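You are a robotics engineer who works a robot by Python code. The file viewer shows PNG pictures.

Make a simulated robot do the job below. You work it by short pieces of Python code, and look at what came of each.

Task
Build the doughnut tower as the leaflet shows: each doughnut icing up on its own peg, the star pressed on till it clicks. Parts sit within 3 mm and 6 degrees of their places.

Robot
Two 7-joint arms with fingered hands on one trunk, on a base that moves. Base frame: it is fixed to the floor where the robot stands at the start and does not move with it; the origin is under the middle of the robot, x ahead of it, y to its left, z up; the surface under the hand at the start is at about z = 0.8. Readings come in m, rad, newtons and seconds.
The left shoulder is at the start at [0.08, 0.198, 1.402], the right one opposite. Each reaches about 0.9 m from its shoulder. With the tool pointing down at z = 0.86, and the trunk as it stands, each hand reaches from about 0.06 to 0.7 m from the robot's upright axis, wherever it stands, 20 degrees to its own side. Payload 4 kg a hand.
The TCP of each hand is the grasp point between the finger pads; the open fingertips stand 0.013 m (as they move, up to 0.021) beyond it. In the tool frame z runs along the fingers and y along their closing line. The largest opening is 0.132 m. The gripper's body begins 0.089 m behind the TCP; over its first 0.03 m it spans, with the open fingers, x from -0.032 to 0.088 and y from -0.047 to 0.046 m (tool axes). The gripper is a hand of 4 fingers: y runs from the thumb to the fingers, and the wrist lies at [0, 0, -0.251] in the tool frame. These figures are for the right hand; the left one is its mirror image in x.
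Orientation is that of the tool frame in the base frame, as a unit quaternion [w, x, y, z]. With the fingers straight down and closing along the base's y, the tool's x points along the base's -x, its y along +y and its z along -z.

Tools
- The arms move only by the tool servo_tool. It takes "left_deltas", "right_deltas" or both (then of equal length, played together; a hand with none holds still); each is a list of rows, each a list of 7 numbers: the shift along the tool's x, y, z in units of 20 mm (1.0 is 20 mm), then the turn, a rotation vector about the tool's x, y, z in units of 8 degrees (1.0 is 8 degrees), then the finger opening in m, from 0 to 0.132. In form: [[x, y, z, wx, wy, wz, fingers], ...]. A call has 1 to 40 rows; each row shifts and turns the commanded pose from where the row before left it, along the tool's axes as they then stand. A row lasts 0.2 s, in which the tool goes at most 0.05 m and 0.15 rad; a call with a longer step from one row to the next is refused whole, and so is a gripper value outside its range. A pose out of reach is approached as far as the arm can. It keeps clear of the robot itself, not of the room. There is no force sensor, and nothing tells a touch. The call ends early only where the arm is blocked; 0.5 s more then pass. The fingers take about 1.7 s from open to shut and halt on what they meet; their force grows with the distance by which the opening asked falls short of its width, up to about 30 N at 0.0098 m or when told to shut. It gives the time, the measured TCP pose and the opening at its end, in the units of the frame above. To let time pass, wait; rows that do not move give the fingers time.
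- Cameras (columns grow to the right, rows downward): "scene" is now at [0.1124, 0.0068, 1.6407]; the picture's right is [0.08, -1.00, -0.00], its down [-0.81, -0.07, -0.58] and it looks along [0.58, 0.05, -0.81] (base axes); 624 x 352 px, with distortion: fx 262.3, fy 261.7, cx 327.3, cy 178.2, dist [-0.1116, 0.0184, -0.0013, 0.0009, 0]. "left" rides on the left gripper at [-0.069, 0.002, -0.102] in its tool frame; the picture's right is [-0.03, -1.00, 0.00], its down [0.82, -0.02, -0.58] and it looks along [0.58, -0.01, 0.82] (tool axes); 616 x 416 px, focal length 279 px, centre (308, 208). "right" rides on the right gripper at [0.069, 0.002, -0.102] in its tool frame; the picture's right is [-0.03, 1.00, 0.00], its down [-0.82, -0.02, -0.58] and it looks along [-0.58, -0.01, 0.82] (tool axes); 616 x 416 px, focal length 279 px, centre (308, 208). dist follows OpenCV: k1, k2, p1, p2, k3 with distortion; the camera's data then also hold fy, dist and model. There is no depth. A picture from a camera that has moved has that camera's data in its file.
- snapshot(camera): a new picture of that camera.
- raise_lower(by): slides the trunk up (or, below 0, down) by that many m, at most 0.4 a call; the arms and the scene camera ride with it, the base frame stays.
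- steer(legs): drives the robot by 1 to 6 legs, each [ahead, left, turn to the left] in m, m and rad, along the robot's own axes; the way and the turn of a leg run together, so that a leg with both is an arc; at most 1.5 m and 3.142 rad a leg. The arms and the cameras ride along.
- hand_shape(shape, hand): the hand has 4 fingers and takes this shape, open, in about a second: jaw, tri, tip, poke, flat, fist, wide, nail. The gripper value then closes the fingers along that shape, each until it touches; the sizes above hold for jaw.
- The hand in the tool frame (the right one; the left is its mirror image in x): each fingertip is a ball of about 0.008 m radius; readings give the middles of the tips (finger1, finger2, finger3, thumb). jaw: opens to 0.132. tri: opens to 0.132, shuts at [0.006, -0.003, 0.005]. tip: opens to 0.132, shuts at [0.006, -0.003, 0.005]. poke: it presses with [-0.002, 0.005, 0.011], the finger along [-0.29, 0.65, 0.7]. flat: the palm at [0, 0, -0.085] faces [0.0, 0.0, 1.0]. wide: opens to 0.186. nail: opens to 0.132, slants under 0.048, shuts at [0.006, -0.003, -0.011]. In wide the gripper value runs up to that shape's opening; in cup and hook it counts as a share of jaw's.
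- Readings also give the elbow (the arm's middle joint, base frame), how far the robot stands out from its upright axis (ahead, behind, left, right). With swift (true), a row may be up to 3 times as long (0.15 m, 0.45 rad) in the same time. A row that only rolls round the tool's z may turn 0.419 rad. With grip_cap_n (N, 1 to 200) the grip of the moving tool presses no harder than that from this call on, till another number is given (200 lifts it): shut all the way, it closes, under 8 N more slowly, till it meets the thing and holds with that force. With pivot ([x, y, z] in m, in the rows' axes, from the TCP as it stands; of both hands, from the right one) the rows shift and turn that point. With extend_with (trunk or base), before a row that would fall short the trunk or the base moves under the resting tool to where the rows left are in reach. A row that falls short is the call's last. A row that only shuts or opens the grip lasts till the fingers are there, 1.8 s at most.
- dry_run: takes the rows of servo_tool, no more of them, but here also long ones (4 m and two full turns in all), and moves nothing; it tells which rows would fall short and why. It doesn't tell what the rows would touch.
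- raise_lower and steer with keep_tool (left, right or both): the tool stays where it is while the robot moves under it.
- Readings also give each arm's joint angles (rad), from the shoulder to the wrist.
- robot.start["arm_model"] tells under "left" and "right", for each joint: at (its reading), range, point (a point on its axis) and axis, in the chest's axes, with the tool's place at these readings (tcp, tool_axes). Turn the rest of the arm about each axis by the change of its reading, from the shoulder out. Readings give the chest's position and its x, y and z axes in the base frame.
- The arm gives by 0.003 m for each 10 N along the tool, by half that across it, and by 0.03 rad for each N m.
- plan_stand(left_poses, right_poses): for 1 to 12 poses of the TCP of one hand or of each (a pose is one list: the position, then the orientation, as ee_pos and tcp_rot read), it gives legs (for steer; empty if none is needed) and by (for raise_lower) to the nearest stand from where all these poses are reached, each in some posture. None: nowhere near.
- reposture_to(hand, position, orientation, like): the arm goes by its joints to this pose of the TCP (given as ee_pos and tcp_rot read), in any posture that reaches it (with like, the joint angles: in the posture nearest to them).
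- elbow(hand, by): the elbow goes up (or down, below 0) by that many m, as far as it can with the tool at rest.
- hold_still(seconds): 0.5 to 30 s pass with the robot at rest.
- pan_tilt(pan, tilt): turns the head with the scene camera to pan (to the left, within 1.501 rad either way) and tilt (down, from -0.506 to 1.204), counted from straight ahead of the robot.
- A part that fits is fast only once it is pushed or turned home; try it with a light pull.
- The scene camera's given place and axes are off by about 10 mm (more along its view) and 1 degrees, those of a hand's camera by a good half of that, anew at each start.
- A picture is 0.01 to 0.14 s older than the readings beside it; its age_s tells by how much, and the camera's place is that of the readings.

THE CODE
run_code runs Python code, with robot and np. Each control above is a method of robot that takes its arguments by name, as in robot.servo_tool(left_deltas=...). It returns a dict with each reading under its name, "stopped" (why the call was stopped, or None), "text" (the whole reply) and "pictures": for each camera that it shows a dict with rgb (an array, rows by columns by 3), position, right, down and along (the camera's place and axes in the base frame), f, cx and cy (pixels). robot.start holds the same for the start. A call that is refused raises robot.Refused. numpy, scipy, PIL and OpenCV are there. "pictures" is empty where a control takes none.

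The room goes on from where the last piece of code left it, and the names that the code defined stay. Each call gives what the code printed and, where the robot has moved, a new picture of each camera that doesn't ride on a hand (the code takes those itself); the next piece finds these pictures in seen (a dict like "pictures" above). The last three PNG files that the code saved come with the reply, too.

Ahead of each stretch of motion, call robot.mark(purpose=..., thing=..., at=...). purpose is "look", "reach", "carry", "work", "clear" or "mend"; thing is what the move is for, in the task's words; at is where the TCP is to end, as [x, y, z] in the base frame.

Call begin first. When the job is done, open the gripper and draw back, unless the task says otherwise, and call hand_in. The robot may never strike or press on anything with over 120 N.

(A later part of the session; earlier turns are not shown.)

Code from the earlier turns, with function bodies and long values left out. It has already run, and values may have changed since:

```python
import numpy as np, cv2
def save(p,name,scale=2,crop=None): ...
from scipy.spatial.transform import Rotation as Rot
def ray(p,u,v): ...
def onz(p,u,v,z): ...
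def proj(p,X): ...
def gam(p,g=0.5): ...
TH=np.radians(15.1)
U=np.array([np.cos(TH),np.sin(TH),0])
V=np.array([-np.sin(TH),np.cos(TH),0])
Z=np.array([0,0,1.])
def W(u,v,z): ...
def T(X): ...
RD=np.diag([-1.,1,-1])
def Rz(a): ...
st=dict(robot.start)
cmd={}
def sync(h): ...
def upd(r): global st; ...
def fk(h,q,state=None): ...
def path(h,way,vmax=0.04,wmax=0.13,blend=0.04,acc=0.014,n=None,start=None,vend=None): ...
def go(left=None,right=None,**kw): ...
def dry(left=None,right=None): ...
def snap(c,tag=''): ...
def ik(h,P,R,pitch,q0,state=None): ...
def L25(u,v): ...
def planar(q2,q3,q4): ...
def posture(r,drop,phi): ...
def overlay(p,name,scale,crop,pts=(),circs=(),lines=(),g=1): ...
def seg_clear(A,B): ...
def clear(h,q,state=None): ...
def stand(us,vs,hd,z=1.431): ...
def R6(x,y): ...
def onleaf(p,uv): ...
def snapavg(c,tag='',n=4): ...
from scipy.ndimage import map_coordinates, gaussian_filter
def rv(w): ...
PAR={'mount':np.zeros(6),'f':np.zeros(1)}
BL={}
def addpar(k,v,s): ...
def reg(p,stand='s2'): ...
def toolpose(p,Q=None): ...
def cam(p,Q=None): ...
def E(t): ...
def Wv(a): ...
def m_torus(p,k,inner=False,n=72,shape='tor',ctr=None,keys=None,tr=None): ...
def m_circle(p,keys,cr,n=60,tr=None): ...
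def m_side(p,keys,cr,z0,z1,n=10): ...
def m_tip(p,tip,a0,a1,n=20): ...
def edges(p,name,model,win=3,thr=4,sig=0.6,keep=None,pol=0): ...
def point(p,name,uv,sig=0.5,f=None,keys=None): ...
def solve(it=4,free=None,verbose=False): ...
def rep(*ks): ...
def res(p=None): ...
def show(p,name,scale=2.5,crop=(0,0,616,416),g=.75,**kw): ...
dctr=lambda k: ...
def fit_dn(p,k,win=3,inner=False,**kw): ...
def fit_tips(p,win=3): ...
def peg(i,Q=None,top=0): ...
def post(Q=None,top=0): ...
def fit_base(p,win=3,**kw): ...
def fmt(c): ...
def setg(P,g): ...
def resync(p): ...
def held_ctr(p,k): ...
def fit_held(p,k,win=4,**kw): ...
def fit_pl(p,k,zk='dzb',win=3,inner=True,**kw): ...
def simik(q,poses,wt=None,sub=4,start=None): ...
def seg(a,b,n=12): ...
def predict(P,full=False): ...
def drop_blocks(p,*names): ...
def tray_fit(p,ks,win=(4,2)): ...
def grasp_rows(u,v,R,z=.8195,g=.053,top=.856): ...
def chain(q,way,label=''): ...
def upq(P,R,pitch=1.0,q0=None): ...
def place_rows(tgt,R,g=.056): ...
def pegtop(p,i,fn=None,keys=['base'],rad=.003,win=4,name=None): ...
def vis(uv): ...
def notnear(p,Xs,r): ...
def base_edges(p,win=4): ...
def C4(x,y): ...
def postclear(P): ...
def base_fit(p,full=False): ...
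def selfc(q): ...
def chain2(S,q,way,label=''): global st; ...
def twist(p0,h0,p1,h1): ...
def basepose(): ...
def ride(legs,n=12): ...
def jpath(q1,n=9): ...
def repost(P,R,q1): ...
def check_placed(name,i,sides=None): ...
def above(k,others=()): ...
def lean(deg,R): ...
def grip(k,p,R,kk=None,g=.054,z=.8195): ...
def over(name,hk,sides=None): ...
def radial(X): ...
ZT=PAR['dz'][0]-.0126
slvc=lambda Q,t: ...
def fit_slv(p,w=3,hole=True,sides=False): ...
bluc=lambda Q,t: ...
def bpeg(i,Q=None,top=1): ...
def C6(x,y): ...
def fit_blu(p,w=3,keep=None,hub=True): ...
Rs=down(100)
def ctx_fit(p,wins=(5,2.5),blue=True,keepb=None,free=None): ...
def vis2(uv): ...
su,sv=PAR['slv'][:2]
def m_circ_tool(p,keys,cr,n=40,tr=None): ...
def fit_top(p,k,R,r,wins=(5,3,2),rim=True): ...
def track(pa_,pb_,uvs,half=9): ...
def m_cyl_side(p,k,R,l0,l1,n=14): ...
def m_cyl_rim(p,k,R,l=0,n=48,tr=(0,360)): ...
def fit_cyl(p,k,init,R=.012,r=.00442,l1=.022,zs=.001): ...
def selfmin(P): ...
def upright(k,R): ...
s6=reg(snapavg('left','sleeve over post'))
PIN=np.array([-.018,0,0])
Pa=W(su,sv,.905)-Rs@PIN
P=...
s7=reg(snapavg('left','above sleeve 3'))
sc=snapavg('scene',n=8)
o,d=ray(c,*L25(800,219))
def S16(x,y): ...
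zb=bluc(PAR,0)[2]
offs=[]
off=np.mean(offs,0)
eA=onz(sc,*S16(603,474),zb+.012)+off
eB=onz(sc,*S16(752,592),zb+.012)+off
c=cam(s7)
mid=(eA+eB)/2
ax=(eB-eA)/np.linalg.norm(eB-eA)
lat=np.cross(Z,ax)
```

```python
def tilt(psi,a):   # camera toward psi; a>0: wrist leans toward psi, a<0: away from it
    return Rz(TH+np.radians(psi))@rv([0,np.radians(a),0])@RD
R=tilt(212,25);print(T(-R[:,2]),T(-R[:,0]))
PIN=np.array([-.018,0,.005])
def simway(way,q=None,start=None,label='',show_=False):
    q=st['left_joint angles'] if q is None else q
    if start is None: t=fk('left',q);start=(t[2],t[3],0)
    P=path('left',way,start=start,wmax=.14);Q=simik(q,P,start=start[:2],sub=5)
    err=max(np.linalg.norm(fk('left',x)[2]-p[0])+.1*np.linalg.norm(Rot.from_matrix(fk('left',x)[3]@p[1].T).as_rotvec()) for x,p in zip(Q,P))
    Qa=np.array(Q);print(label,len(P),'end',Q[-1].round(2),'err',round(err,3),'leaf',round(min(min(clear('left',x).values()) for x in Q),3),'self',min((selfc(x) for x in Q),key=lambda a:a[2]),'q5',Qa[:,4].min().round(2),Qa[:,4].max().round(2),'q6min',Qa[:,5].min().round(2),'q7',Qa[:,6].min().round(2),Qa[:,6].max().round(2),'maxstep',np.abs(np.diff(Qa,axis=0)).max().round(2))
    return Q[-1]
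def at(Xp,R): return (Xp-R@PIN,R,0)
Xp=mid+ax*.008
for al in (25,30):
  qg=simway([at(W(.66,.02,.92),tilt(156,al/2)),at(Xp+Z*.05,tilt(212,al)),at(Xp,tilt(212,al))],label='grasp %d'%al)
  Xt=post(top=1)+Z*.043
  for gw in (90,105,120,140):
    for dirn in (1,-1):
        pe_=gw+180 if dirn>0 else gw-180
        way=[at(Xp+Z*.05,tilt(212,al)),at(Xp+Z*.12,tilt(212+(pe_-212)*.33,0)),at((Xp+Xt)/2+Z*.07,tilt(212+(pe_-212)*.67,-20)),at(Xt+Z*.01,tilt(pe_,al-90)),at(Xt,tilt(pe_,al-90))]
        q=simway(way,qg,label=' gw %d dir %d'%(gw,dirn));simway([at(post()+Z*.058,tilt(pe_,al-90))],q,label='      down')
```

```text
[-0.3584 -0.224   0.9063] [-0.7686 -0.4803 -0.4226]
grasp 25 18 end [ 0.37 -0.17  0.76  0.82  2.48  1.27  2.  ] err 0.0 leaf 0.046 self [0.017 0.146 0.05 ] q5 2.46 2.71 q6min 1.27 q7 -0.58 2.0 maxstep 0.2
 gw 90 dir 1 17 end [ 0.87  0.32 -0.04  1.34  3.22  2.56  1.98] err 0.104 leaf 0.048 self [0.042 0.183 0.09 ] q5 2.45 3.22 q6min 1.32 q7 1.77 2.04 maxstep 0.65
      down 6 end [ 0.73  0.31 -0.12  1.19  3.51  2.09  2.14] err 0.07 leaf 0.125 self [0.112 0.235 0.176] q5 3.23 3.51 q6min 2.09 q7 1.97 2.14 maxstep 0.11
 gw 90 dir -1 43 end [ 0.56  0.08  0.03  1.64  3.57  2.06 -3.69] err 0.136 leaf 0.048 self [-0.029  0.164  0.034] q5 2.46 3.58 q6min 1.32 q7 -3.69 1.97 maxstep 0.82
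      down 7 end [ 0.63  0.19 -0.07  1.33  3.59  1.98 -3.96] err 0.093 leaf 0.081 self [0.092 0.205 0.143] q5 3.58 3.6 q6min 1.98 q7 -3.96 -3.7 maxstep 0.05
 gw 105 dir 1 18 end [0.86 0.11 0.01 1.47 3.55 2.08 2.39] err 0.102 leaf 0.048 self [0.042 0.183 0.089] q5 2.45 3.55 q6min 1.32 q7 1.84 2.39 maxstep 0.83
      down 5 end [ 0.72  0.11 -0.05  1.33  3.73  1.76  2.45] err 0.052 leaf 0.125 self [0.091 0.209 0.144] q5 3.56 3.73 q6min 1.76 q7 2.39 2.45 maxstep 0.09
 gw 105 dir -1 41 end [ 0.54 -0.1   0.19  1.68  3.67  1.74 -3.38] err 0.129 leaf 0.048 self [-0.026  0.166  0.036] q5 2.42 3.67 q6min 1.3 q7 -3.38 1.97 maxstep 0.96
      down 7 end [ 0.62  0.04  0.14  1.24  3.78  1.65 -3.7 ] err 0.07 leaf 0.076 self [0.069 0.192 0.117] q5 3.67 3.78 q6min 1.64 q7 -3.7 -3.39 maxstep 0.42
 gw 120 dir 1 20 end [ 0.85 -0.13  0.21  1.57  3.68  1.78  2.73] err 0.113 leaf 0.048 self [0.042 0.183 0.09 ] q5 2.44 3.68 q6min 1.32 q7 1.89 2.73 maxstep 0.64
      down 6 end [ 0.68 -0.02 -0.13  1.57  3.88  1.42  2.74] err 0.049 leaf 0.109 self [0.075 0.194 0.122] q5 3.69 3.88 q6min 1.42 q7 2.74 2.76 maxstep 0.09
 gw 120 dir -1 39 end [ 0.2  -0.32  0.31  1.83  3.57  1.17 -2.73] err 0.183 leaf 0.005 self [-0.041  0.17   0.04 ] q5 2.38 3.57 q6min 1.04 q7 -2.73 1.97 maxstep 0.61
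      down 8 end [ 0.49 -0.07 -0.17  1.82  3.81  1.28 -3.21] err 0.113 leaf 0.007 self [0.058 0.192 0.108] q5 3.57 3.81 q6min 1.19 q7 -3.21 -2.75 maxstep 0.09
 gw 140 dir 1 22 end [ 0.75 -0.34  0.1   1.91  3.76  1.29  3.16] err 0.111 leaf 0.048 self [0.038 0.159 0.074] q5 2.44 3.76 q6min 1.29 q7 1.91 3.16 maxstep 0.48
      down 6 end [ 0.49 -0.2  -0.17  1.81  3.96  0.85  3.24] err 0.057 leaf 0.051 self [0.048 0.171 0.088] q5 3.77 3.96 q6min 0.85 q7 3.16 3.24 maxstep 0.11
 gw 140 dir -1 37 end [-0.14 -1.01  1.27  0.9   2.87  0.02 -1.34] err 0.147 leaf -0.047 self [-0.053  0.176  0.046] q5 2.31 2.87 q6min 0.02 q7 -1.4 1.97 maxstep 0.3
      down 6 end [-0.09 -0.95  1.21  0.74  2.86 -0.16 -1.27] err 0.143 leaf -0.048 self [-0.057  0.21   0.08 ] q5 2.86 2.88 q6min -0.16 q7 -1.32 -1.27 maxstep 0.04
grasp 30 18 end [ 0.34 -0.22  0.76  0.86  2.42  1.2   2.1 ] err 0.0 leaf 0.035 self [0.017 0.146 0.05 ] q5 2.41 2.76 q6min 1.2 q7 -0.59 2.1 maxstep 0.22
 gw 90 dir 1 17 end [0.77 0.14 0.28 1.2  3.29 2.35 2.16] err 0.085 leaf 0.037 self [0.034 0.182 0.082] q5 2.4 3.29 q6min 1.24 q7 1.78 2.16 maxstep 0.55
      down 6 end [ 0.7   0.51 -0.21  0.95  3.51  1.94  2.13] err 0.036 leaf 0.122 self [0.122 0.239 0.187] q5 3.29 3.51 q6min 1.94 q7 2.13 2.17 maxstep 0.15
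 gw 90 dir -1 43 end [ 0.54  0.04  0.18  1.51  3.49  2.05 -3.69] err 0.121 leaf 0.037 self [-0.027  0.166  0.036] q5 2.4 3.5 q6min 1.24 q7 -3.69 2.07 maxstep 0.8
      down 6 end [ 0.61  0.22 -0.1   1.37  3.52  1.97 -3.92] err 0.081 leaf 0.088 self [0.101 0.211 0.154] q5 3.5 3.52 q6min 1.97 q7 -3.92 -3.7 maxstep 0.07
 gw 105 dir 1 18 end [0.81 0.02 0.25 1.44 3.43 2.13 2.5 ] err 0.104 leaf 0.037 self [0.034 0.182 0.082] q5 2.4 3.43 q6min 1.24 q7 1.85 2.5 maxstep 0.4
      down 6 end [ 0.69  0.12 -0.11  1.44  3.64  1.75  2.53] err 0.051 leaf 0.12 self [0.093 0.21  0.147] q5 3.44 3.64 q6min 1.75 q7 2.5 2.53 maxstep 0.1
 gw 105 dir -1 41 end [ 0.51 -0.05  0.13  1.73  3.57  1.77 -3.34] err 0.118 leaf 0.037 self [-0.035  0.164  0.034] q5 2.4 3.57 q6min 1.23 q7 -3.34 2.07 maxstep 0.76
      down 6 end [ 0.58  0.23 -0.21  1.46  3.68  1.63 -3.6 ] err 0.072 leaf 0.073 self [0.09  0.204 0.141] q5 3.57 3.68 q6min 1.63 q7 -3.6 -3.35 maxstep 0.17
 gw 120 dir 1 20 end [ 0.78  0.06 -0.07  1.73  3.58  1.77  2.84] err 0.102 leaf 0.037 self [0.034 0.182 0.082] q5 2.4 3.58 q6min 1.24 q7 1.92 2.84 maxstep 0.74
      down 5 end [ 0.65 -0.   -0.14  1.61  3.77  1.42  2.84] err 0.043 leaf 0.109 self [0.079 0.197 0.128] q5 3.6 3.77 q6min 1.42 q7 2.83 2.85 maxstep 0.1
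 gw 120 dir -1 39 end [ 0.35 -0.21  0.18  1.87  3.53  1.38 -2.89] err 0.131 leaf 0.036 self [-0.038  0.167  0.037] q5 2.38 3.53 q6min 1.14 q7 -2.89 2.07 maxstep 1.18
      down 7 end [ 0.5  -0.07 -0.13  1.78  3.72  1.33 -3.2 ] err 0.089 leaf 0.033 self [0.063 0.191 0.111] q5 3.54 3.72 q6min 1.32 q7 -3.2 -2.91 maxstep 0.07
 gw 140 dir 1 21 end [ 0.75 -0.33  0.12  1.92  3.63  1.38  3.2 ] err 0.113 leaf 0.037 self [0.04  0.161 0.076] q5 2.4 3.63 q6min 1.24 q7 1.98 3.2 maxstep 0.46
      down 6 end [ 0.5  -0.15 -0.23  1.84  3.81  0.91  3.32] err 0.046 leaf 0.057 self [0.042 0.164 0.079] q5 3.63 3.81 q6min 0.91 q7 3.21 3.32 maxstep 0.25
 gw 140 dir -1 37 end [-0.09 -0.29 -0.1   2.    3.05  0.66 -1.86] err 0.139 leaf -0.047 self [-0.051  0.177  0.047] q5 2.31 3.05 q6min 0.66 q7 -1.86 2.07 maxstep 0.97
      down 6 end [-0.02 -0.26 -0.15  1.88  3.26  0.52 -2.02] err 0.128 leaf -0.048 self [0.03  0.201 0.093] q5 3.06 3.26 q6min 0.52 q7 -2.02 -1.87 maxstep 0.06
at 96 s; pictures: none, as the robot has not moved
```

```python
import contextlib
@contextlib.contextmanager
def at_stand(S):
    global st
    keep=st;st={**st,**S}
    try: yield
    finally: st=keep
def handpts(P,R,g=.017):
    L=[]
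    for x in (-.018,.018):
        for s in (-1,1):
            for (y,z,r) in ((g/2+.008,.005,.008),(g/2+.02,-.012,.012),(g/2+.033,-.03,.011),(g/2+.042,-.048,.013),(.04,-.07,.013)): L.append((P+R@[x,s*y,z],r))
    for x in (-.018,.018):
        for y in (-.03,0,.03):
            for z in (-.105,-.13): L.append((P+R@[x,y,z],.018))
    for y in (-.008,.01): L.append((P+R@[-.069,y,-.104],.021))
    for z in (-.16,-.19,-.22): L.append((P+R@[0,0,z],.038))
    return L
def obst(X):
    u,v,z=T(X);d={}
    du,dv=u-.5945,v+.0406
    d['star']=min(np.linalg.norm([max(0,abs(du)-.004),max(0,abs(dv)-.024),max(0,z-.856)]),np.linalg.norm([max(0,abs(du)-.004),max(0,abs(dv)-.007),max(0,z-.869)]))
    d['dn']=min(np.hypot(np.linalg.norm((X-peg(i))[:2])-.018,z-.828)-.012 for i in range(5))
    d['post']=np.hypot(np.linalg.norm((X-post())[:2]),max(0,z-.907))-.004
    d['bl']=min([np.hypot(np.linalg.norm((X-bpeg(i))[:2]),max(0,z-bpeg(i)[2]))-.003 for i in range(3)]+[np.hypot(max(0,np.linalg.norm((X-bluc(PAR,1))[:2])-.012),max(0,z-bluc(PAR,1)[2]))])
    d['floor']=z-(.815 if np.linalg.norm((X-post())[:2])<.11 else .807)
    return d
def handclear(poses,g=.017):
    m={}
    for P,R,_ in poses:
        for X,r in handpts(P,R,g):
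            for k,v in obst(X).items(): m[k]=min(m.get(k,1),v-r)
    return fmt(m)
AL=27
print('grasp',handclear([at(Xp,tilt(212,AL))],.036))
for us,vs in ((.26,.08),(.26,.12),(.28,.12),(.24,.12)):
  S2,A=stand(us,vs,-28.2,1.429)
  with at_stand(S2):
    for gw in (145,152,160):
        R=tilt(gw+180,AL-90);out=[]
        for z in (.955,.873):
            P_=at(np.r_[post()[:2],z],R)
            q,e=ik('left',P_[0],R,1.1,[0,-.4,.7,.8,1.0,.7,0]);out.append((q.round(2).tolist(),round(e,3),round(min(clear('left',q).values()),3),selfc(q).tolist()))
        print(us,vs,gw,handclear([P_]));print('    ',out[0]);print('    ',out[1])
```

```text
grasp {'star': 0.015, 'dn': 0.029, 'post': 0.079, 'bl': 0.007, 'floor': 0.004}
0.26 0.08 145 {'star': 0.026, 'dn': -0.001, 'post': 0.004, 'bl': 0.106, 'floor': 0.018}
     ([-0.02, -0.95, 1.65, 0.4, 1.56, -0.1, 0.02], np.float64(0.0), np.float64(0.038), [-0.057, 0.201, 0.071])
     ([-0.02, -0.58, 0.93, 0.75, 1.56, -0.1, 0.02], np.float64(0.0), np.float64(0.059), [-0.013, 0.2, 0.072])
0.26 0.08 152 {'star': 0.033, 'dn': -0.001, 'post': 0.004, 'bl': 0.112, 'floor': 0.018}
     ([-0.14, -0.94, 1.65, 0.4, 1.58, 0.14, -0.02], np.float64(0.0), np.float64(0.015), [-0.056, 0.216, 0.086])
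     ([-0.14, -0.58, 0.93, 0.75, 1.58, 0.14, -0.02], np.float64(0.0), np.float64(0.032), [-0.012, 0.21, 0.082])
0.26 0.08 160 {'star': 0.043, 'dn': -0.0, 'post': 0.005, 'bl': 0.121, 'floor': 0.018}
     ([-0.26, -0.9, 1.64, 0.36, 1.56, 0.41, -0.02], np.float64(0.0), np.float64(-0.013), [-0.048, 0.231, 0.101])
     ([-0.26, -0.55, 0.93, 0.72, 1.56, 0.41, -0.02], np.float64(0.0), np.float64(-0.001), [-0.006, 0.22, 0.093])
0.26 0.12 145 {'star': 0.026, 'dn': -0.001, 'post': 0.004, 'bl': 0.106, 'floor': 0.018}
     ([-0.15, -0.84, 1.63, 0.31, -1.4, -0.03, 3.0], np.float64(0.0), np.float64(0.038), [-0.044, 0.216, 0.086])
     ([-0.15, -0.5, 0.92, 0.68, 1.62, 0.03, -0.05], np.float64(0.0), np.float64(0.059), [-0.001, 0.21, 0.085])
0.26 0.12 152 {'star': 0.033, 'dn': -0.001, 'post': 0.004, 'bl': 0.112, 'floor': 0.018}
     ([-0.25, -0.81, 1.63, 0.28, 1.57, 0.26, -0.01], np.float64(0.0), np.float64(0.015), [-0.039, 0.228, 0.098])
     ([-0.25, -0.49, 0.92, 0.66, 1.57, 0.26, -0.01], np.float64(0.0), np.float64(0.032), [0.003, 0.217, 0.093])
0.26 0.12 160 {'star': 0.043, 'dn': -0.0, 'post': 0.005, 'bl': 0.121, 'floor': 0.018}
     ([-0.36, -0.75, 1.62, 0.23, 1.56, 0.52, -0.02], np.float64(0.0), np.float64(-0.013), [-0.028, 0.238, 0.108])
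     ([-0.36, -0.44, 0.91, 0.63, 1.56, 0.52, -0.02], np.float64(0.0), np.float64(-0.001), [0.013, 0.222, 0.102])
0.28 0.12 145 {'star': 0.026, 'dn': -0.001, 'post': 0.004, 'bl': 0.106, 'floor': 0.018}
     ([-0.19, -0.92, 1.63, 0.4, -1.36, -0.08, 3.0], np.float64(0.0), np.float64(0.038), [-0.052, 0.223, 0.093])
     ([-0.2, -0.56, 0.93, 0.73, 1.59, 0.08, -0.02], np.float64(0.0), np.float64(0.059), [-0.009, 0.215, 0.088])
0.28 0.12 152 {'star': 0.033, 'dn': -0.001, 'post': 0.004, 'bl': 0.112, 'floor': 0.018}
     ([-0.3, -0.89, 1.64, 0.35, 1.57, 0.32, -0.01], np.float64(0.0), np.float64(0.015), [-0.045, 0.236, 0.106])
     ([-0.3, -0.54, 0.93, 0.71, 1.57, 0.32, -0.01], np.float64(0.0), np.float64(0.032), [-0.004, 0.223, 0.097])
0.28 0.12 160 {'star': 0.043, 'dn': -0.0, 'post': 0.005, 'bl': 0.121, 'floor': 0.018}
     ([-0.41, -0.82, 1.63, 0.28, 1.56, 0.57, -0.02], np.float64(0.0), np.float64(-0.013), [-0.033, 0.247, 0.117])
     ([-0.41, -0.49, 0.92, 0.67, 1.56, 0.57, -0.02], np.float64(0.0), np.float64(-0.001), [0.007, 0.229, 0.106])
0.24 0.12 145 {'star': 0.026, 'dn': -0.001, 'post': 0.004, 'bl': 0.106, 'floor': 0.018}
     ([-0.11, -0.75, 1.62, 0.23, 1.42, -0.01, 0.15], np.float64(0.0), np.float64(0.038), [-0.035, 0.21, 0.08])
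     ([-0.11, -0.44, 0.91, 0.63, 1.42, -0.01, 0.15], np.float64(0.0), np.float64(0.059), [0.008, 0.205, 0.085])
0.24 0.12 152 {'star': 0.033, 'dn': -0.001, 'post': 0.004, 'bl': 0.112, 'floor': 0.018}
     ([-0.21, -0.73, 1.62, 0.22, 1.57, 0.22, -0.01], np.float64(0.0), np.float64(0.015), [-0.031, 0.221, 0.091])
     ([-0.21, -0.42, 0.9, 0.62, 1.57, 0.22, -0.01], np.float64(0.0), np.float64(0.032), [0.011, 0.212, 0.092])
0.24 0.12 160 {'star': 0.043, 'dn': -0.0, 'post': 0.005, 'bl': 0.121, 'floor': 0.018}
     ([-0.31, -0.67, 1.6, 0.18, 1.56, 0.47, -0.02], np.float64(0.0), np.float64(-0.013), [-0.021, 0.23, 0.1])
     ([-0.31, -0.38, 0.88, 0.59, 1.56, 0.47, -0.02], np.float64(0.0), np.float64(-0.001), [0.02, 0.216, 0.1])
at 96 s; pictures: none, as the robot has not moved
```

```python
resync(s7);cmd['left'][2]=.04
Rg=tilt(212,AL)
def atg(X,R,g): p=at(X,R);return (p[0],p[1],g)
P=path('left',[atg(W(.665,.03,.912),tilt(160,10),.038),atg(Xp+Z*.06,tilt(205,24),.038),atg(Xp+Z*.042,Rg,.038)],vmax=.035,wmax=.14,acc=.012,vend=.01,blend=.04)
print(len(P),handclear(P,.038),selfmin(P));predict(P);dry(P)
```

```text
17 {'star': 0.048, 'dn': 0.05, 'post': 0.078, 'bl': 0.03, 'floor': 0.046} [0.017 0.147 0.05 ]
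pred q [ 0.36 -0.27  0.87  0.92  2.43  1.38  1.95] sum 1.52 min clear {'up': 0.16, 'el': 0.084, 'fore': 0.05, 'wr': 0.098, 'cam': 0.153}
every row is in reach
left fingertips at the last pose, as now bent (base frame): [[0.7, 0.135, 0.86], [0.72, 0.159, 0.877], [0.68, 0.196, 0.877], [0.657, 0.172, 0.86]]
at 96 s; pictures: scene
```

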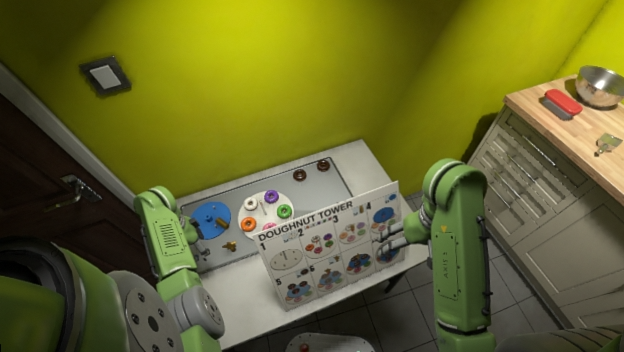

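```python
robot.mark(purpose='mend',thing='sleeve (pick it up from the blue tier)',at=list(at(Xp,Rg)[0]))
r=go(left=P)
assert not r['stopped']
s8=reg(snapavg('left','above lying sleeve'));addpar(s8['k'],np.zeros(6),[.0015,.0015,.0007,.0015,.0015,.002])
sh=T(fk('left',st['left_joint angles'])[0][1]);p0,h0=basepose();l=[twist(p0,h0,p0+W(.25-sh[0],.14-sh[1],0)[:2],h0)];print(l)
r=upd(robot.steer(legs=l,keep_tool='left'));print(r['stopped'],st['time'],st['robot x, y, heading'],st['left_joint angles']);sync('left');cmd['left'][2]=.038
print(T(st['left_ee_pos']),T(fk('left',st['left_joint angles'])[0][1]),T(st['right_ee_pos']))
s9=reg(snapavg('left','above lying sleeve 2'));addpar(s9['k'],np.zeros(6),[.003,.003,.001,.002,.002,.004])
show(s9,'l.png',circs=[(bluc(PAR,0),PAR['blu'][3]),(bluc(PAR,1),.012),(eA,.012,ax),(eB,.012,ax)],pts=[bpeg(i) for i in range(3)])
```

```text
left uvz [ 0.707  -0.0208  0.874 ] err mm [-0.1 -0.3  0.4] deg [-0.09 -0.05  0.31] grip 0.0377 q [0.356, -0.253, 0.836, 0.944, 2.426, 1.386, 1.948] elbow [ 0.3083 -0.0415  1.1466] t 100.1
[[-0.06309174501034172, 0.1599324489858216, 0.0]]
None 104.3 [0.0798, 0.0284, -0.229] [-0.061, -0.066, 0.735, 0.84, 2.246, 1.56, 2.299]
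[ 0.7061 -0.0197  0.8728] [0.2496 0.1425 1.4305] [ 0.3106 -0.3097  1.0805]
at 104 s; pictures: scene, l.png
```

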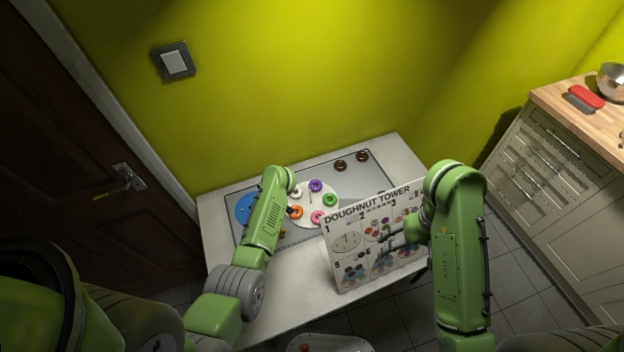

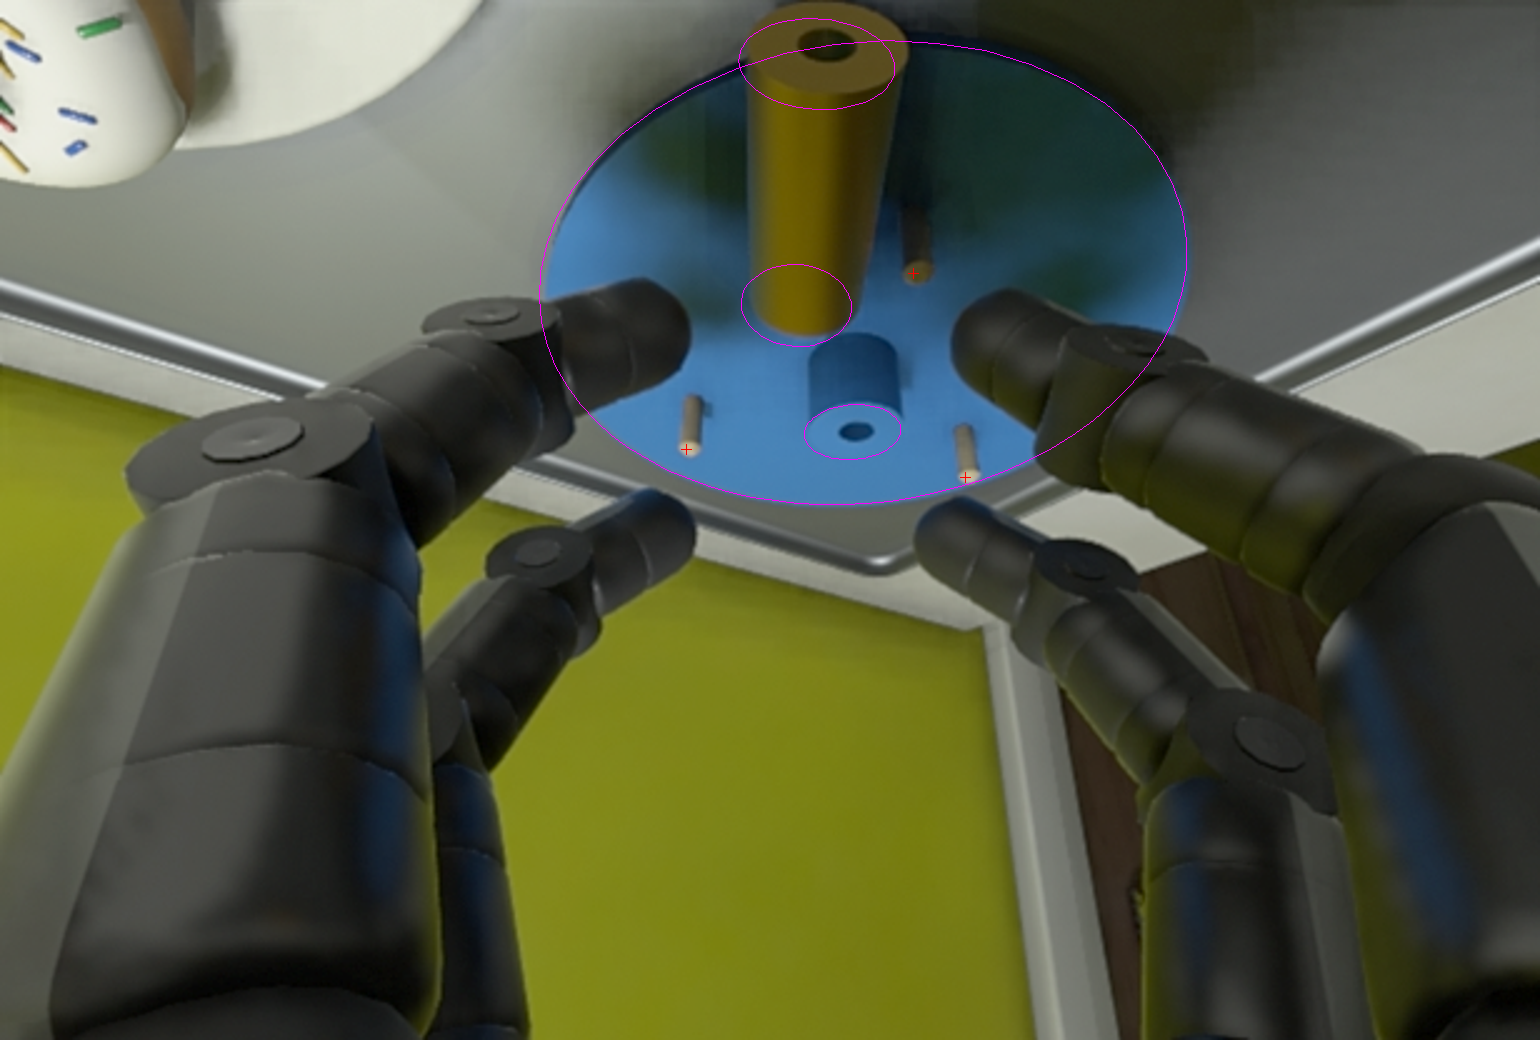

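```python
# general cylinder: frame(Q)->(end point, unit axis pointing into the body)
def g_side(p,keys,fr,R,l0,l1,n=16):
    o=cam(p)['position'];c,a=fr(PAR);v=c-o;v=v-a*(v@a);D_=np.linalg.norm(v);v/=D_;s=np.cross(a,v);e0=R/D_
    e=np.r_[np.tile(s*np.sqrt(1-e0*e0)-v*e0,(n,1)),np.tile(-s*np.sqrt(1-e0*e0)-v*e0,(n,1))];l=np.tile(np.linspace(l0,l1,n),2)
    def f(Q): c,a=fr(Q);ee=e-np.outer(e@a,a);return c+np.outer(l,a)+R*ee
    return keys,f,e,np.tile(a,(2*n,1))
def g_rim(p,keys,fr,R,l=0,n=48,tr=(0,360)):
    o=cam(p)['position'];c,a=fr(PAR);e1=o-c;e1=e1-a*(e1@a);e1/=np.linalg.norm(e1);e2=np.cross(a,e1)
    t=np.radians(np.linspace(*tr,n,endpoint=False));e=np.outer(np.cos(t),e1)+np.outer(np.sin(t),e2)
    def f(Q): c,a=fr(Q);ee=e-np.outer(e@a,a);return c+a*(l(Q) if callable(l) else l)+R*ee
    return keys,f,e,np.cross(a,e)
def edges2(p,name,model,win=3,thr=3,sig=0.6,keep=None,pol=0):
    keys,f,N,tt=model;c=cam(p);X=f(PAR);uv=proj(c,X);n2=proj(c,X+N*1e-4)-uv
    t2=proj(c,X+tt*1e-4)-uv;nn=np.c_[t2[:,1],-t2[:,0]];nn/=np.linalg.norm(nn,axis=1)[:,None];nn*=np.sign((nn*n2).sum(1))[:,None]
    s=np.arange(-win-1,win+1.01,.25);pts=uv[:,None]+s[None,:,None]*nn[:,None]
    ok=(pts[...,0].min(1)>0)&(pts[...,0].max(1)<615)&(pts[...,1].min(1)>0)&(pts[...,1].max(1)<415)
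    pr_=np.stack([map_coordinates(p['img'][...,i],[pts[...,1],pts[...,0]],order=3,mode='nearest') for i in range(3)],-1)
    dd=pr_[:,4:]-pr_[:,:-4];g=np.linalg.norm(dd,axis=2)/np.sqrt(3);ss=s[2:-2]
    if pol: g=g*(np.sign(dd.sum(2))==pol)
    pk=np.zeros_like(g,bool);pk[:,1:-1]=(g[:,1:-1]>=g[:,2:])&(g[:,1:-1]>g[:,:-2])
    sc_=g*pk*np.exp(-.5*(ss/(win*.7))**2);i=np.clip(sc_.argmax(1),1,len(ss)-2);r=np.arange(len(i))
    a,b,d=g[r,i-1],g[r,i],g[r,i+1];off=ss[i]+.25*np.clip(.5*(a-d)/(a-2*b+d-1e-9),-1,1)
    ok&=(sc_.max(1)>0)&(b>thr)
    if keep is not None: ok&=keep(uv)
    meas=uv+off[:,None]*nn
    if ok.sum()<3: BL.pop((p['id'],name),None);return 0
    BL[(p['id'],name)]=dict(keys=list(dict.fromkeys(['mount','f',p['k']]+keys)),fun=lambda Q:((proj(cam(p,Q),f(Q))-meas)*nn).sum(1)[ok],sig=sig,meas=meas[ok],model=f)
for i,uv in enumerate([(917,272),(689,449),(968,477)]): point(s9,'bpeg%d'%i,L25(*uv),.5,f=lambda Q,i=i:bpeg(i,Q),keys=['blu','zt'])
point(s9,'hub',L25(856,431),.5,f=lambda Q:bluc(Q,1),keys=['blu','zt']);solve(2,free=[s9['k']])
for w in (3,2):
    fit_blu(s9,w,keep=lambda uv:((uv[:,1]<110)&((uv[:,0]<290)|(uv[:,0]>440)))|((uv[:,1]>170)&(uv[:,0]>240)&(uv[:,0]<410)))
    edges(s9,'plate',m_circle(s9,['base'],lambda Q:(post(Q),Q['base'][3]),150),w,sig=1.0,pol=-1,keep=lambda uv:(uv[:,0]>85)&(uv[:,1]<70));solve(2)
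addpar('ly',[*T(eB),np.radians(32),0],[.005,.005,.001,.1,.005]);addpar('sl',[.0496],.001)
def lyf(Q): q=Q['ly'];return Wv(q),np.cos(q[4])*(np.cos(q[3])*U+np.sin(q[3])*V)+np.sin(q[4])*Z
point(s9,'lyB',L25(828,46),.5,f=lambda Q:lyf(Q)[0],keys=['ly']);point(s9,'lyA',L25(806,294),2,f=lambda Q:lyf(Q)[0]+lyf(Q)[1]*Q['sl'][0],keys=['ly','sl']);solve(3,free=['ly'])
for w in (4,2.5,2):
    edges2(s9,'lyside',g_side(s9,['ly'],lyf,.012,.004,.047),w);edges2(s9,'lyrim',g_rim(s9,['ly'],lyf,.012),w);edges2(s9,'lyhole',g_rim(s9,['ly'],lyf,.00442,n=24),w)
    edges2(s9,'lyend',g_rim(s9,['ly','sl'],lyf,.012,l=lambda Q:Q['sl'][0],n=20,tr=(-70,70)),w);solve(2,free=['ly','sl'])
rep('ly','sl','blu','zt',s9['k']);print(np.degrees(PAR['ly'][3]),bluc(PAR,0)[2]+.012);res(s9);show(s9,'l.png',5,(200,0,490,220))
```

```text
ly [677.7 -37.4 820.4 566.5  -2.6] +- [0.1 0.1 0.3 2.3 3.7]
sl [48.8] +- [0.3]
blu [ 741.4   20.4    4.3   79.1   22.5   11.9    3.9   46.9 3570.2   17.1] +- [0.5 0.4 0.8 0.2 0.2 0.1 0.2 0.2 4.1 0.3]
zt [803.8] +- [0.6]
shot51 [ 0.2 -0.   0.4 -1.2  1.6  0. ] +- [0.5 0.4 0.4 1.7 1.7 2.4]
32.45631120530482 0.8200688619646435
{(51, 'bpeg0'): (1, 0.2), (51, 'bpeg1'): (1, 0.02), (51, 'bpeg2'): (1, 0.17), (51, 'hub'): (1, 0.36), (51, 'blurim'): (68, 0.24), (51, 'hubhole'): (20, 0.14), (51, 'hubrim'): (31, 0.22), (51, 'plate'): (14, 0.1), (51, 'lyB'): (1, 0.18), (51, 'lyA'): (1, 0.49), (51, 'lyside'): (32, 0.34), (51, 'lyrim'): (39, 0.31), (51, 'lyhole'): (24, 0.18), (51, 'lyend'): (20, 0.12)}
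at 104 s; pictures: l.png
```

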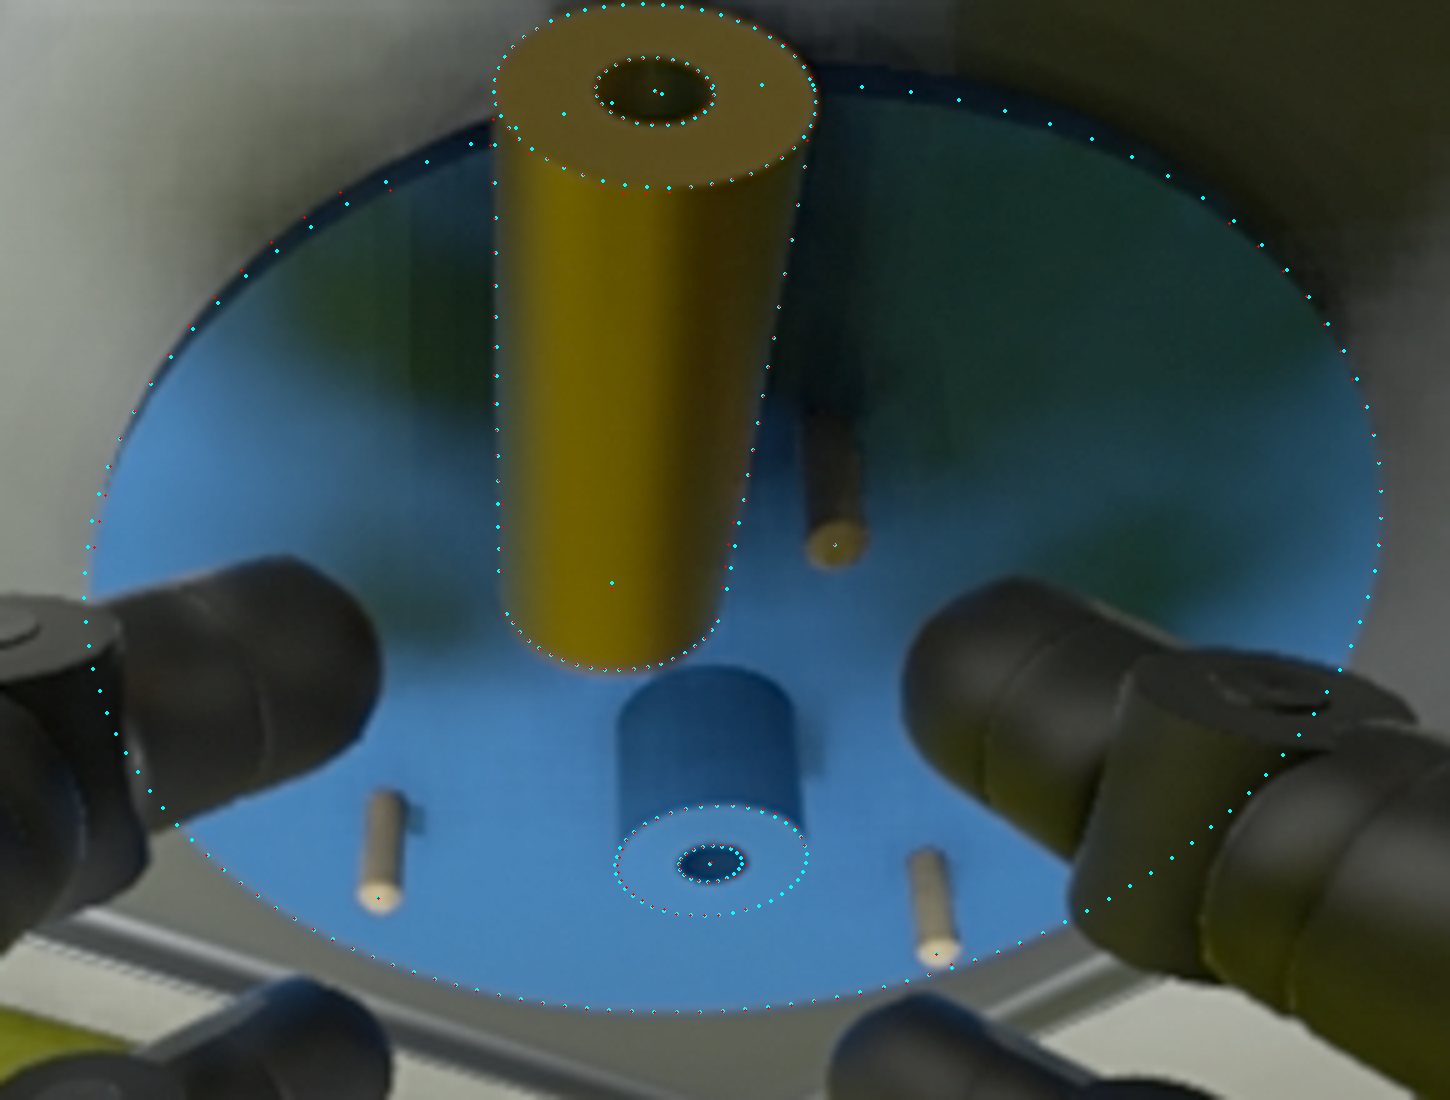

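```python
B0,a0=lyf(PAR);Xp=B0+a0*.017;Xp[2]=.8203
Rg=tilt(180+np.degrees(PAR['ly'][3]),AL)
resync(s9);cmd['left'][2]=.036
P=path('left',[atg(Xp+Z*.025,Rg,.036),atg(Xp,Rg,.036)],vmax=.012,acc=.005,vend=.003,blend=.008);print(len(P),handclear(P,.036),selfmin(P));predict(P)
r=go(left=P);print(st['left_fingertips'])
s10=reg(snapavg('left','around lying sleeve'));addpar(s10['k'],np.zeros(6),[.002,.002,.001,.002,.002,.003])
def fit_ly(p,free,wins=(5,3,2)):
    for w in wins:
        edges2(p,'lyside',g_side(p,['ly'],lyf,.012,.002,.047),w,keep=lambda uv:(uv[:,1]<108));edges2(p,'lyrim',g_rim(p,['ly'],lyf,.012),w);edges2(p,'lyhole',g_rim(p,['ly'],lyf,.00442,n=24),w)
        edges2(p,'lyend',g_rim(p,['ly','sl'],lyf,.012,l=lambda Q:Q['sl'][0],n=20,tr=(-70,70)),w);solve(2,free=free)
fit_ly(s10,[s10['k']]);rep(s10['k']);res(s10)
P_,R_=toolpose(s10);print('pinch target in tool',(R_.T@(Xp-P_)*1000).round(2))
show(s10,'l.png',5,(180,20,470,260),g=.6,pts=[bpeg(i) for i in range(3)]+[bluc(PAR,1)])
```

```text
6 {'star': 0.016, 'dn': 0.027, 'post': 0.077, 'bl': 0.005, 'floor': 0.005} [0.07  0.198 0.121]
pred q [-0.07  0.01  0.61  0.77  2.28  1.44  2.41] sum 1.39 min clear {'up': 0.206, 'el': 0.136, 'fore': 0.081, 'wr': 0.093, 'cam': 0.162}
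left uvz [ 0.7033 -0.0221  0.8319] err mm [-0.4 -1.2 -1. ] deg [-0.09 -0.05 -0.15] grip 0.0358 q [-0.068, 0.009, 0.611, 0.777, 2.278, 1.435, 2.403] elbow [0.3569 0.076  1.147 ] t 105.8
[[-0.0176, 0.0258, 0.0058], [0.0178, 0.0259, 0.0052], [0.0182, -0.027, 0.0054], [-0.0191, -0.0259, 0.005]]
shot52 [ 0.2  0.2  0.6 -0.1  0.1 -1.4] +- [0.1 0.1 0.1 1.8 1.8 2. ]
{(52, 'lyrim'): (48, 0.18), (52, 'lyhole'): (24, 0.11), (52, 'lyend'): (20, 0.25)}
pinch target in tool [-17.6   -0.17   5.74]
at 106 s; pictures: scene, l.png
```

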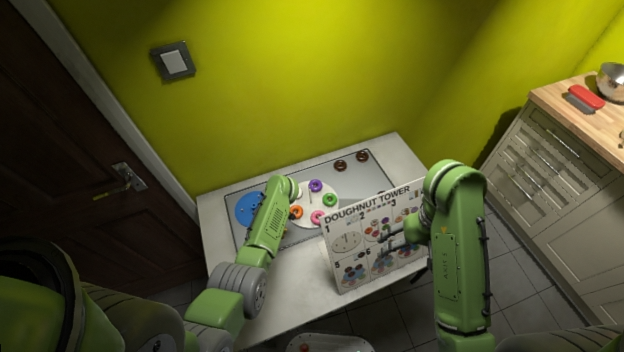

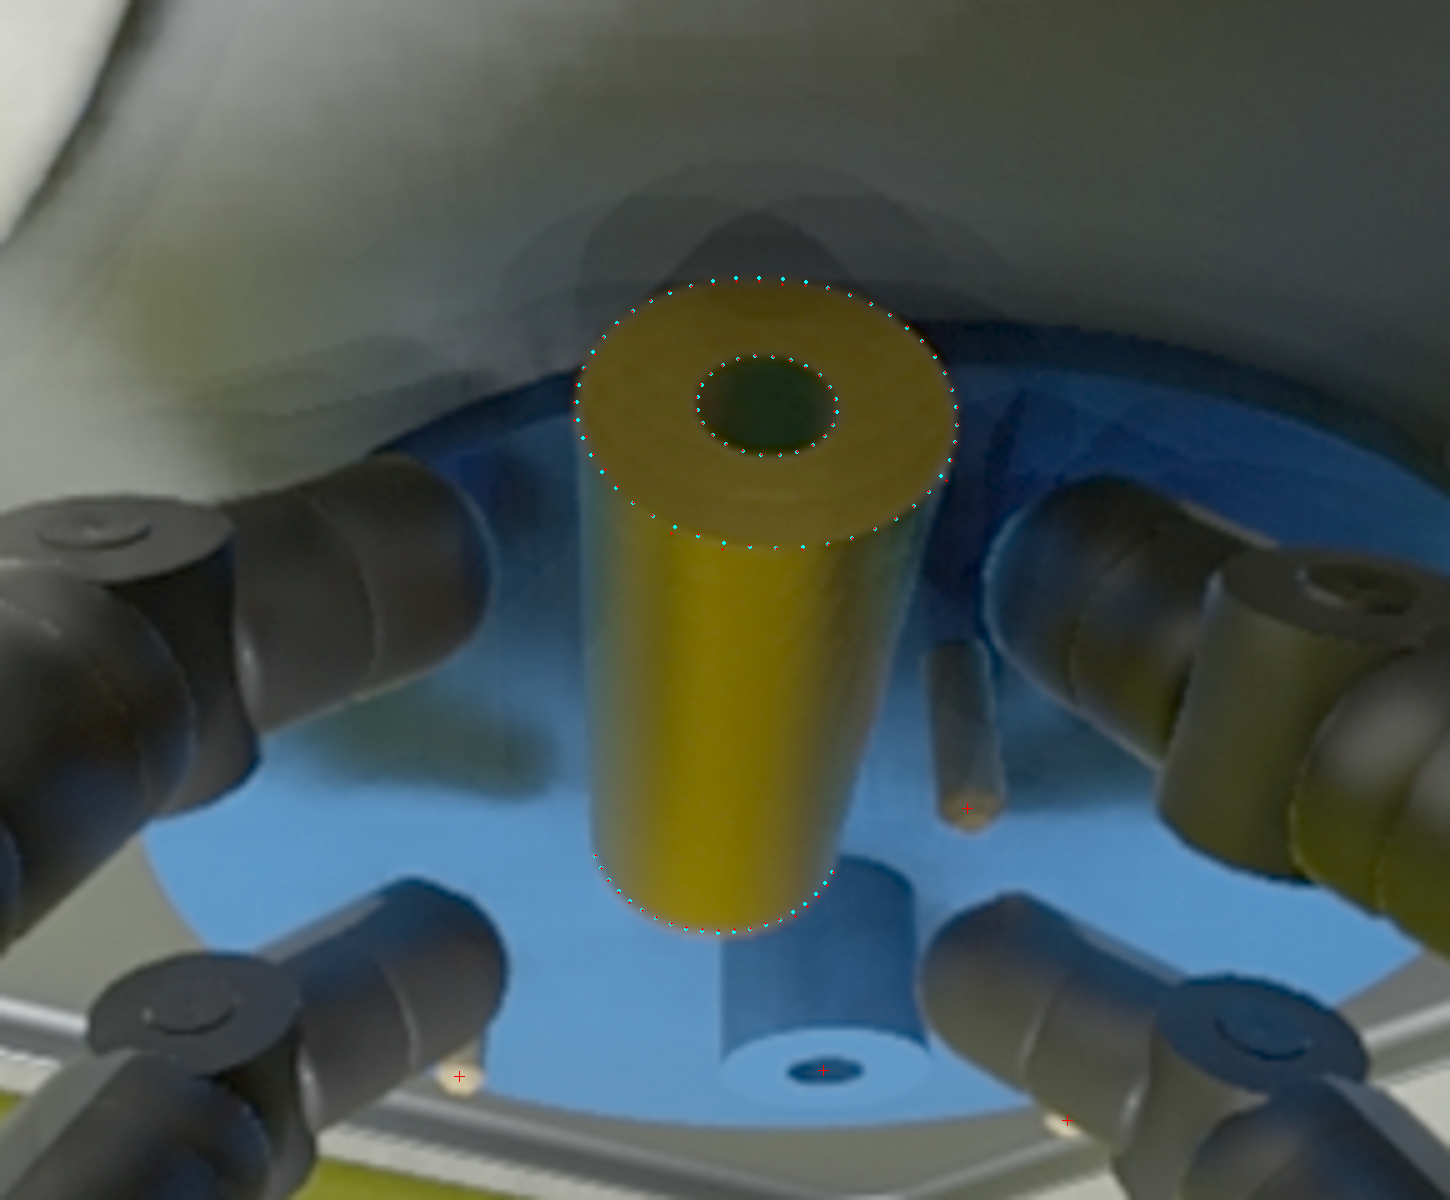

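```python
GS=.015
r=go(left=[(cmd['left'][0],cmd['left'][1],GS)]*2,grip_cap_n=25);print(st['left_fingertips'])
s11=reg(snapavg('left','pinch sleeve'));addpar(s11['k'],np.zeros(6),[.002,.002,.001,.002,.002,.003])
def toolcyl(p,k):
    def fr(Q):
        P_,R_=toolpose(p,Q);q=Q[k];return P_+R_@q[:3],R_@np.array([np.cos(q[4])*np.cos(q[3]),np.sin(q[4]),np.cos(q[4])*np.sin(q[3])])
    return fr
def fit_hc(p,k,init,wins=(5,3,2),lmin=.002):
    addpar(k,init,[.004,.004,.004,.1,.1]);fr=toolcyl(p,k)
    for w in wins:
        edges2(p,k+'side',g_side(p,[k],fr,.012,lmin,.047,24),w,keep=lambda uv:(uv[:,1]<112)|(uv[:,1]>160));edges2(p,k+'rim',g_rim(p,[k],fr,.012),w);edges2(p,k+'hole',g_rim(p,[k],fr,.00442,n=24),w)
        edges2(p,k+'end',g_rim(p,[k,'sl'],fr,.012,l=lambda Q:Q['sl'][0],n=20,tr=(-70,70)),w);solve(2,free=[k])
    rep(k);print('angles',np.degrees(PAR[k][3:]).round(2));res(p)
a=R_.T@a0;init=[*(R_.T@(B0-P_)),np.arctan2(a[2],a[0]),np.arcsin(a[1])];print(np.round(init,4))
fit_hc(s11,'k11',init);show(s11,'l.png',5,(180,20,470,260),g=.6)
```

```text
left uvz [ 0.7041 -0.0221  0.8333] err mm [ 0.4 -1.2  0.4] deg [-0.07 -0.16 -0.16] grip 0.0176 q [-0.07, 0.007, 0.613, 0.778, 2.276, 1.436, 2.403] elbow [0.3569 0.076  1.147 ] t 107.3
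[[-0.019, 0.0164, 0.0049], [0.0182, 0.0061, 0.0006], [0.018, -0.0053, 0.0016], [-0.0185, -0.0167, 0.0048]]
[-0.0327 -0.0001 -0.002   0.4735 -0.0052]
k11 [-31.2  -0.1  -4.6 560.7  -2.8] +- [0.1 0.  0.2 3.1 1.9]
angles [32.12 -0.16]
{(53, 'k11side'): (22, 0.52), (53, 'k11rim'): (37, 0.53), (53, 'k11hole'): (24, 0.59), (53, 'k11end'): (20, 0.37)}
at 107 s; pictures: scene, l.png
```

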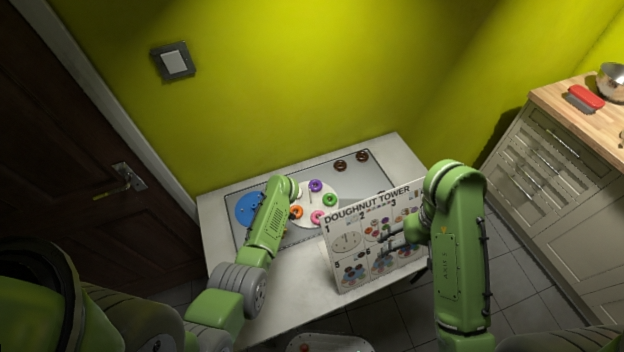

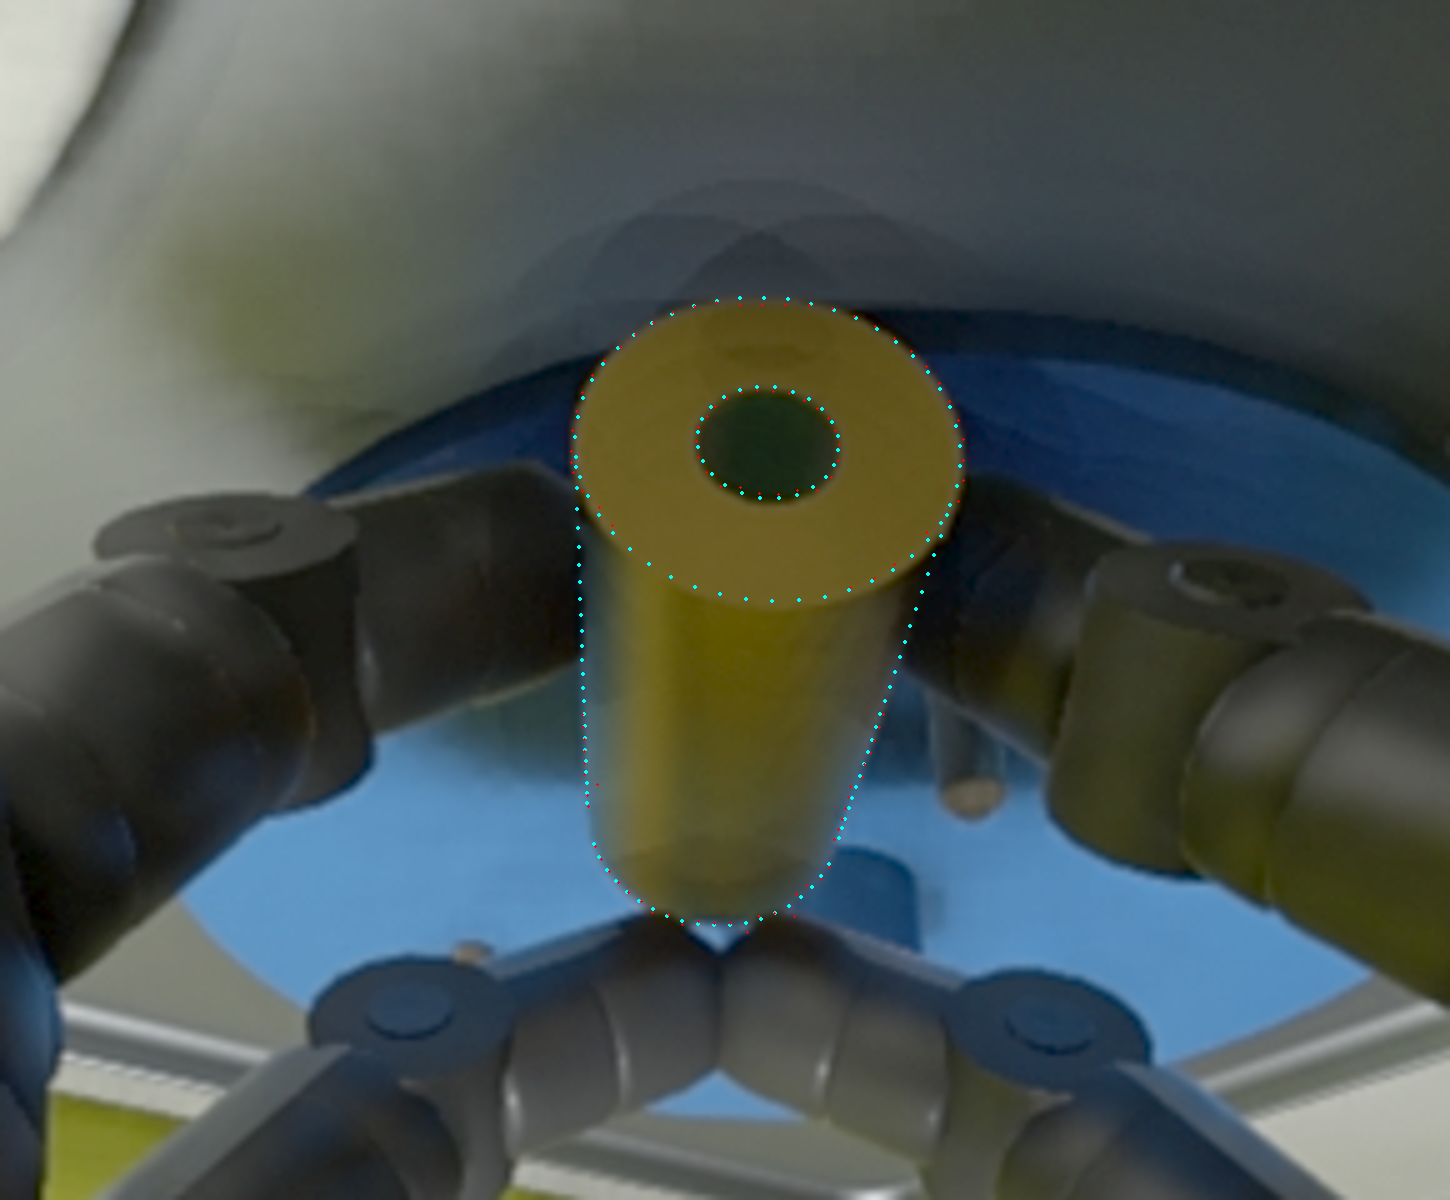

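```python
g0,R0=cmd['left'][:2]
P=path('left',[(g0+Z*.03,R0,GS)],vmax=.01,acc=.004)
r=go(left=P);print(st['left_fingertips'])
s12=reg(snapavg('left','sleeve lifted'));addpar(s12['k'],np.zeros(6),[.002,.002,.001,.002,.002,.003])
fit_hc(s12,'k12',PAR['k11']);show(s12,'l.png',5,(180,20,470,260),g=.6)
```

```text
left uvz [ 0.7055 -0.0218  0.8633] err mm [ 1.8 -0.9  0.4] deg [-0.07 -0.02 -0.29] grip 0.0164 q [-0.066, -0.051, 0.698, 0.838, 2.253, 1.534, 2.325] elbow [0.3512 0.0813 1.1498] t 108.8
[[-0.0171, 0.0179, 0.0061], [0.018, 0.0111, 0.003], [0.0181, -0.011, 0.0042], [-0.0193, -0.017, 0.0058]]
k12 [-31.3   0.2  -4.7 582.3 -10.2] +- [0.1 0.  0.2 2.2 1.8]
angles [33.36 -0.58]
{(54, 'k12side'): (21, 0.31), (54, 'k12rim'): (48, 0.09), (54, 'k12hole'): (24, 0.16), (54, 'k12end'): (20, 0.17)}
at 109 s; pictures: scene, l.png
```

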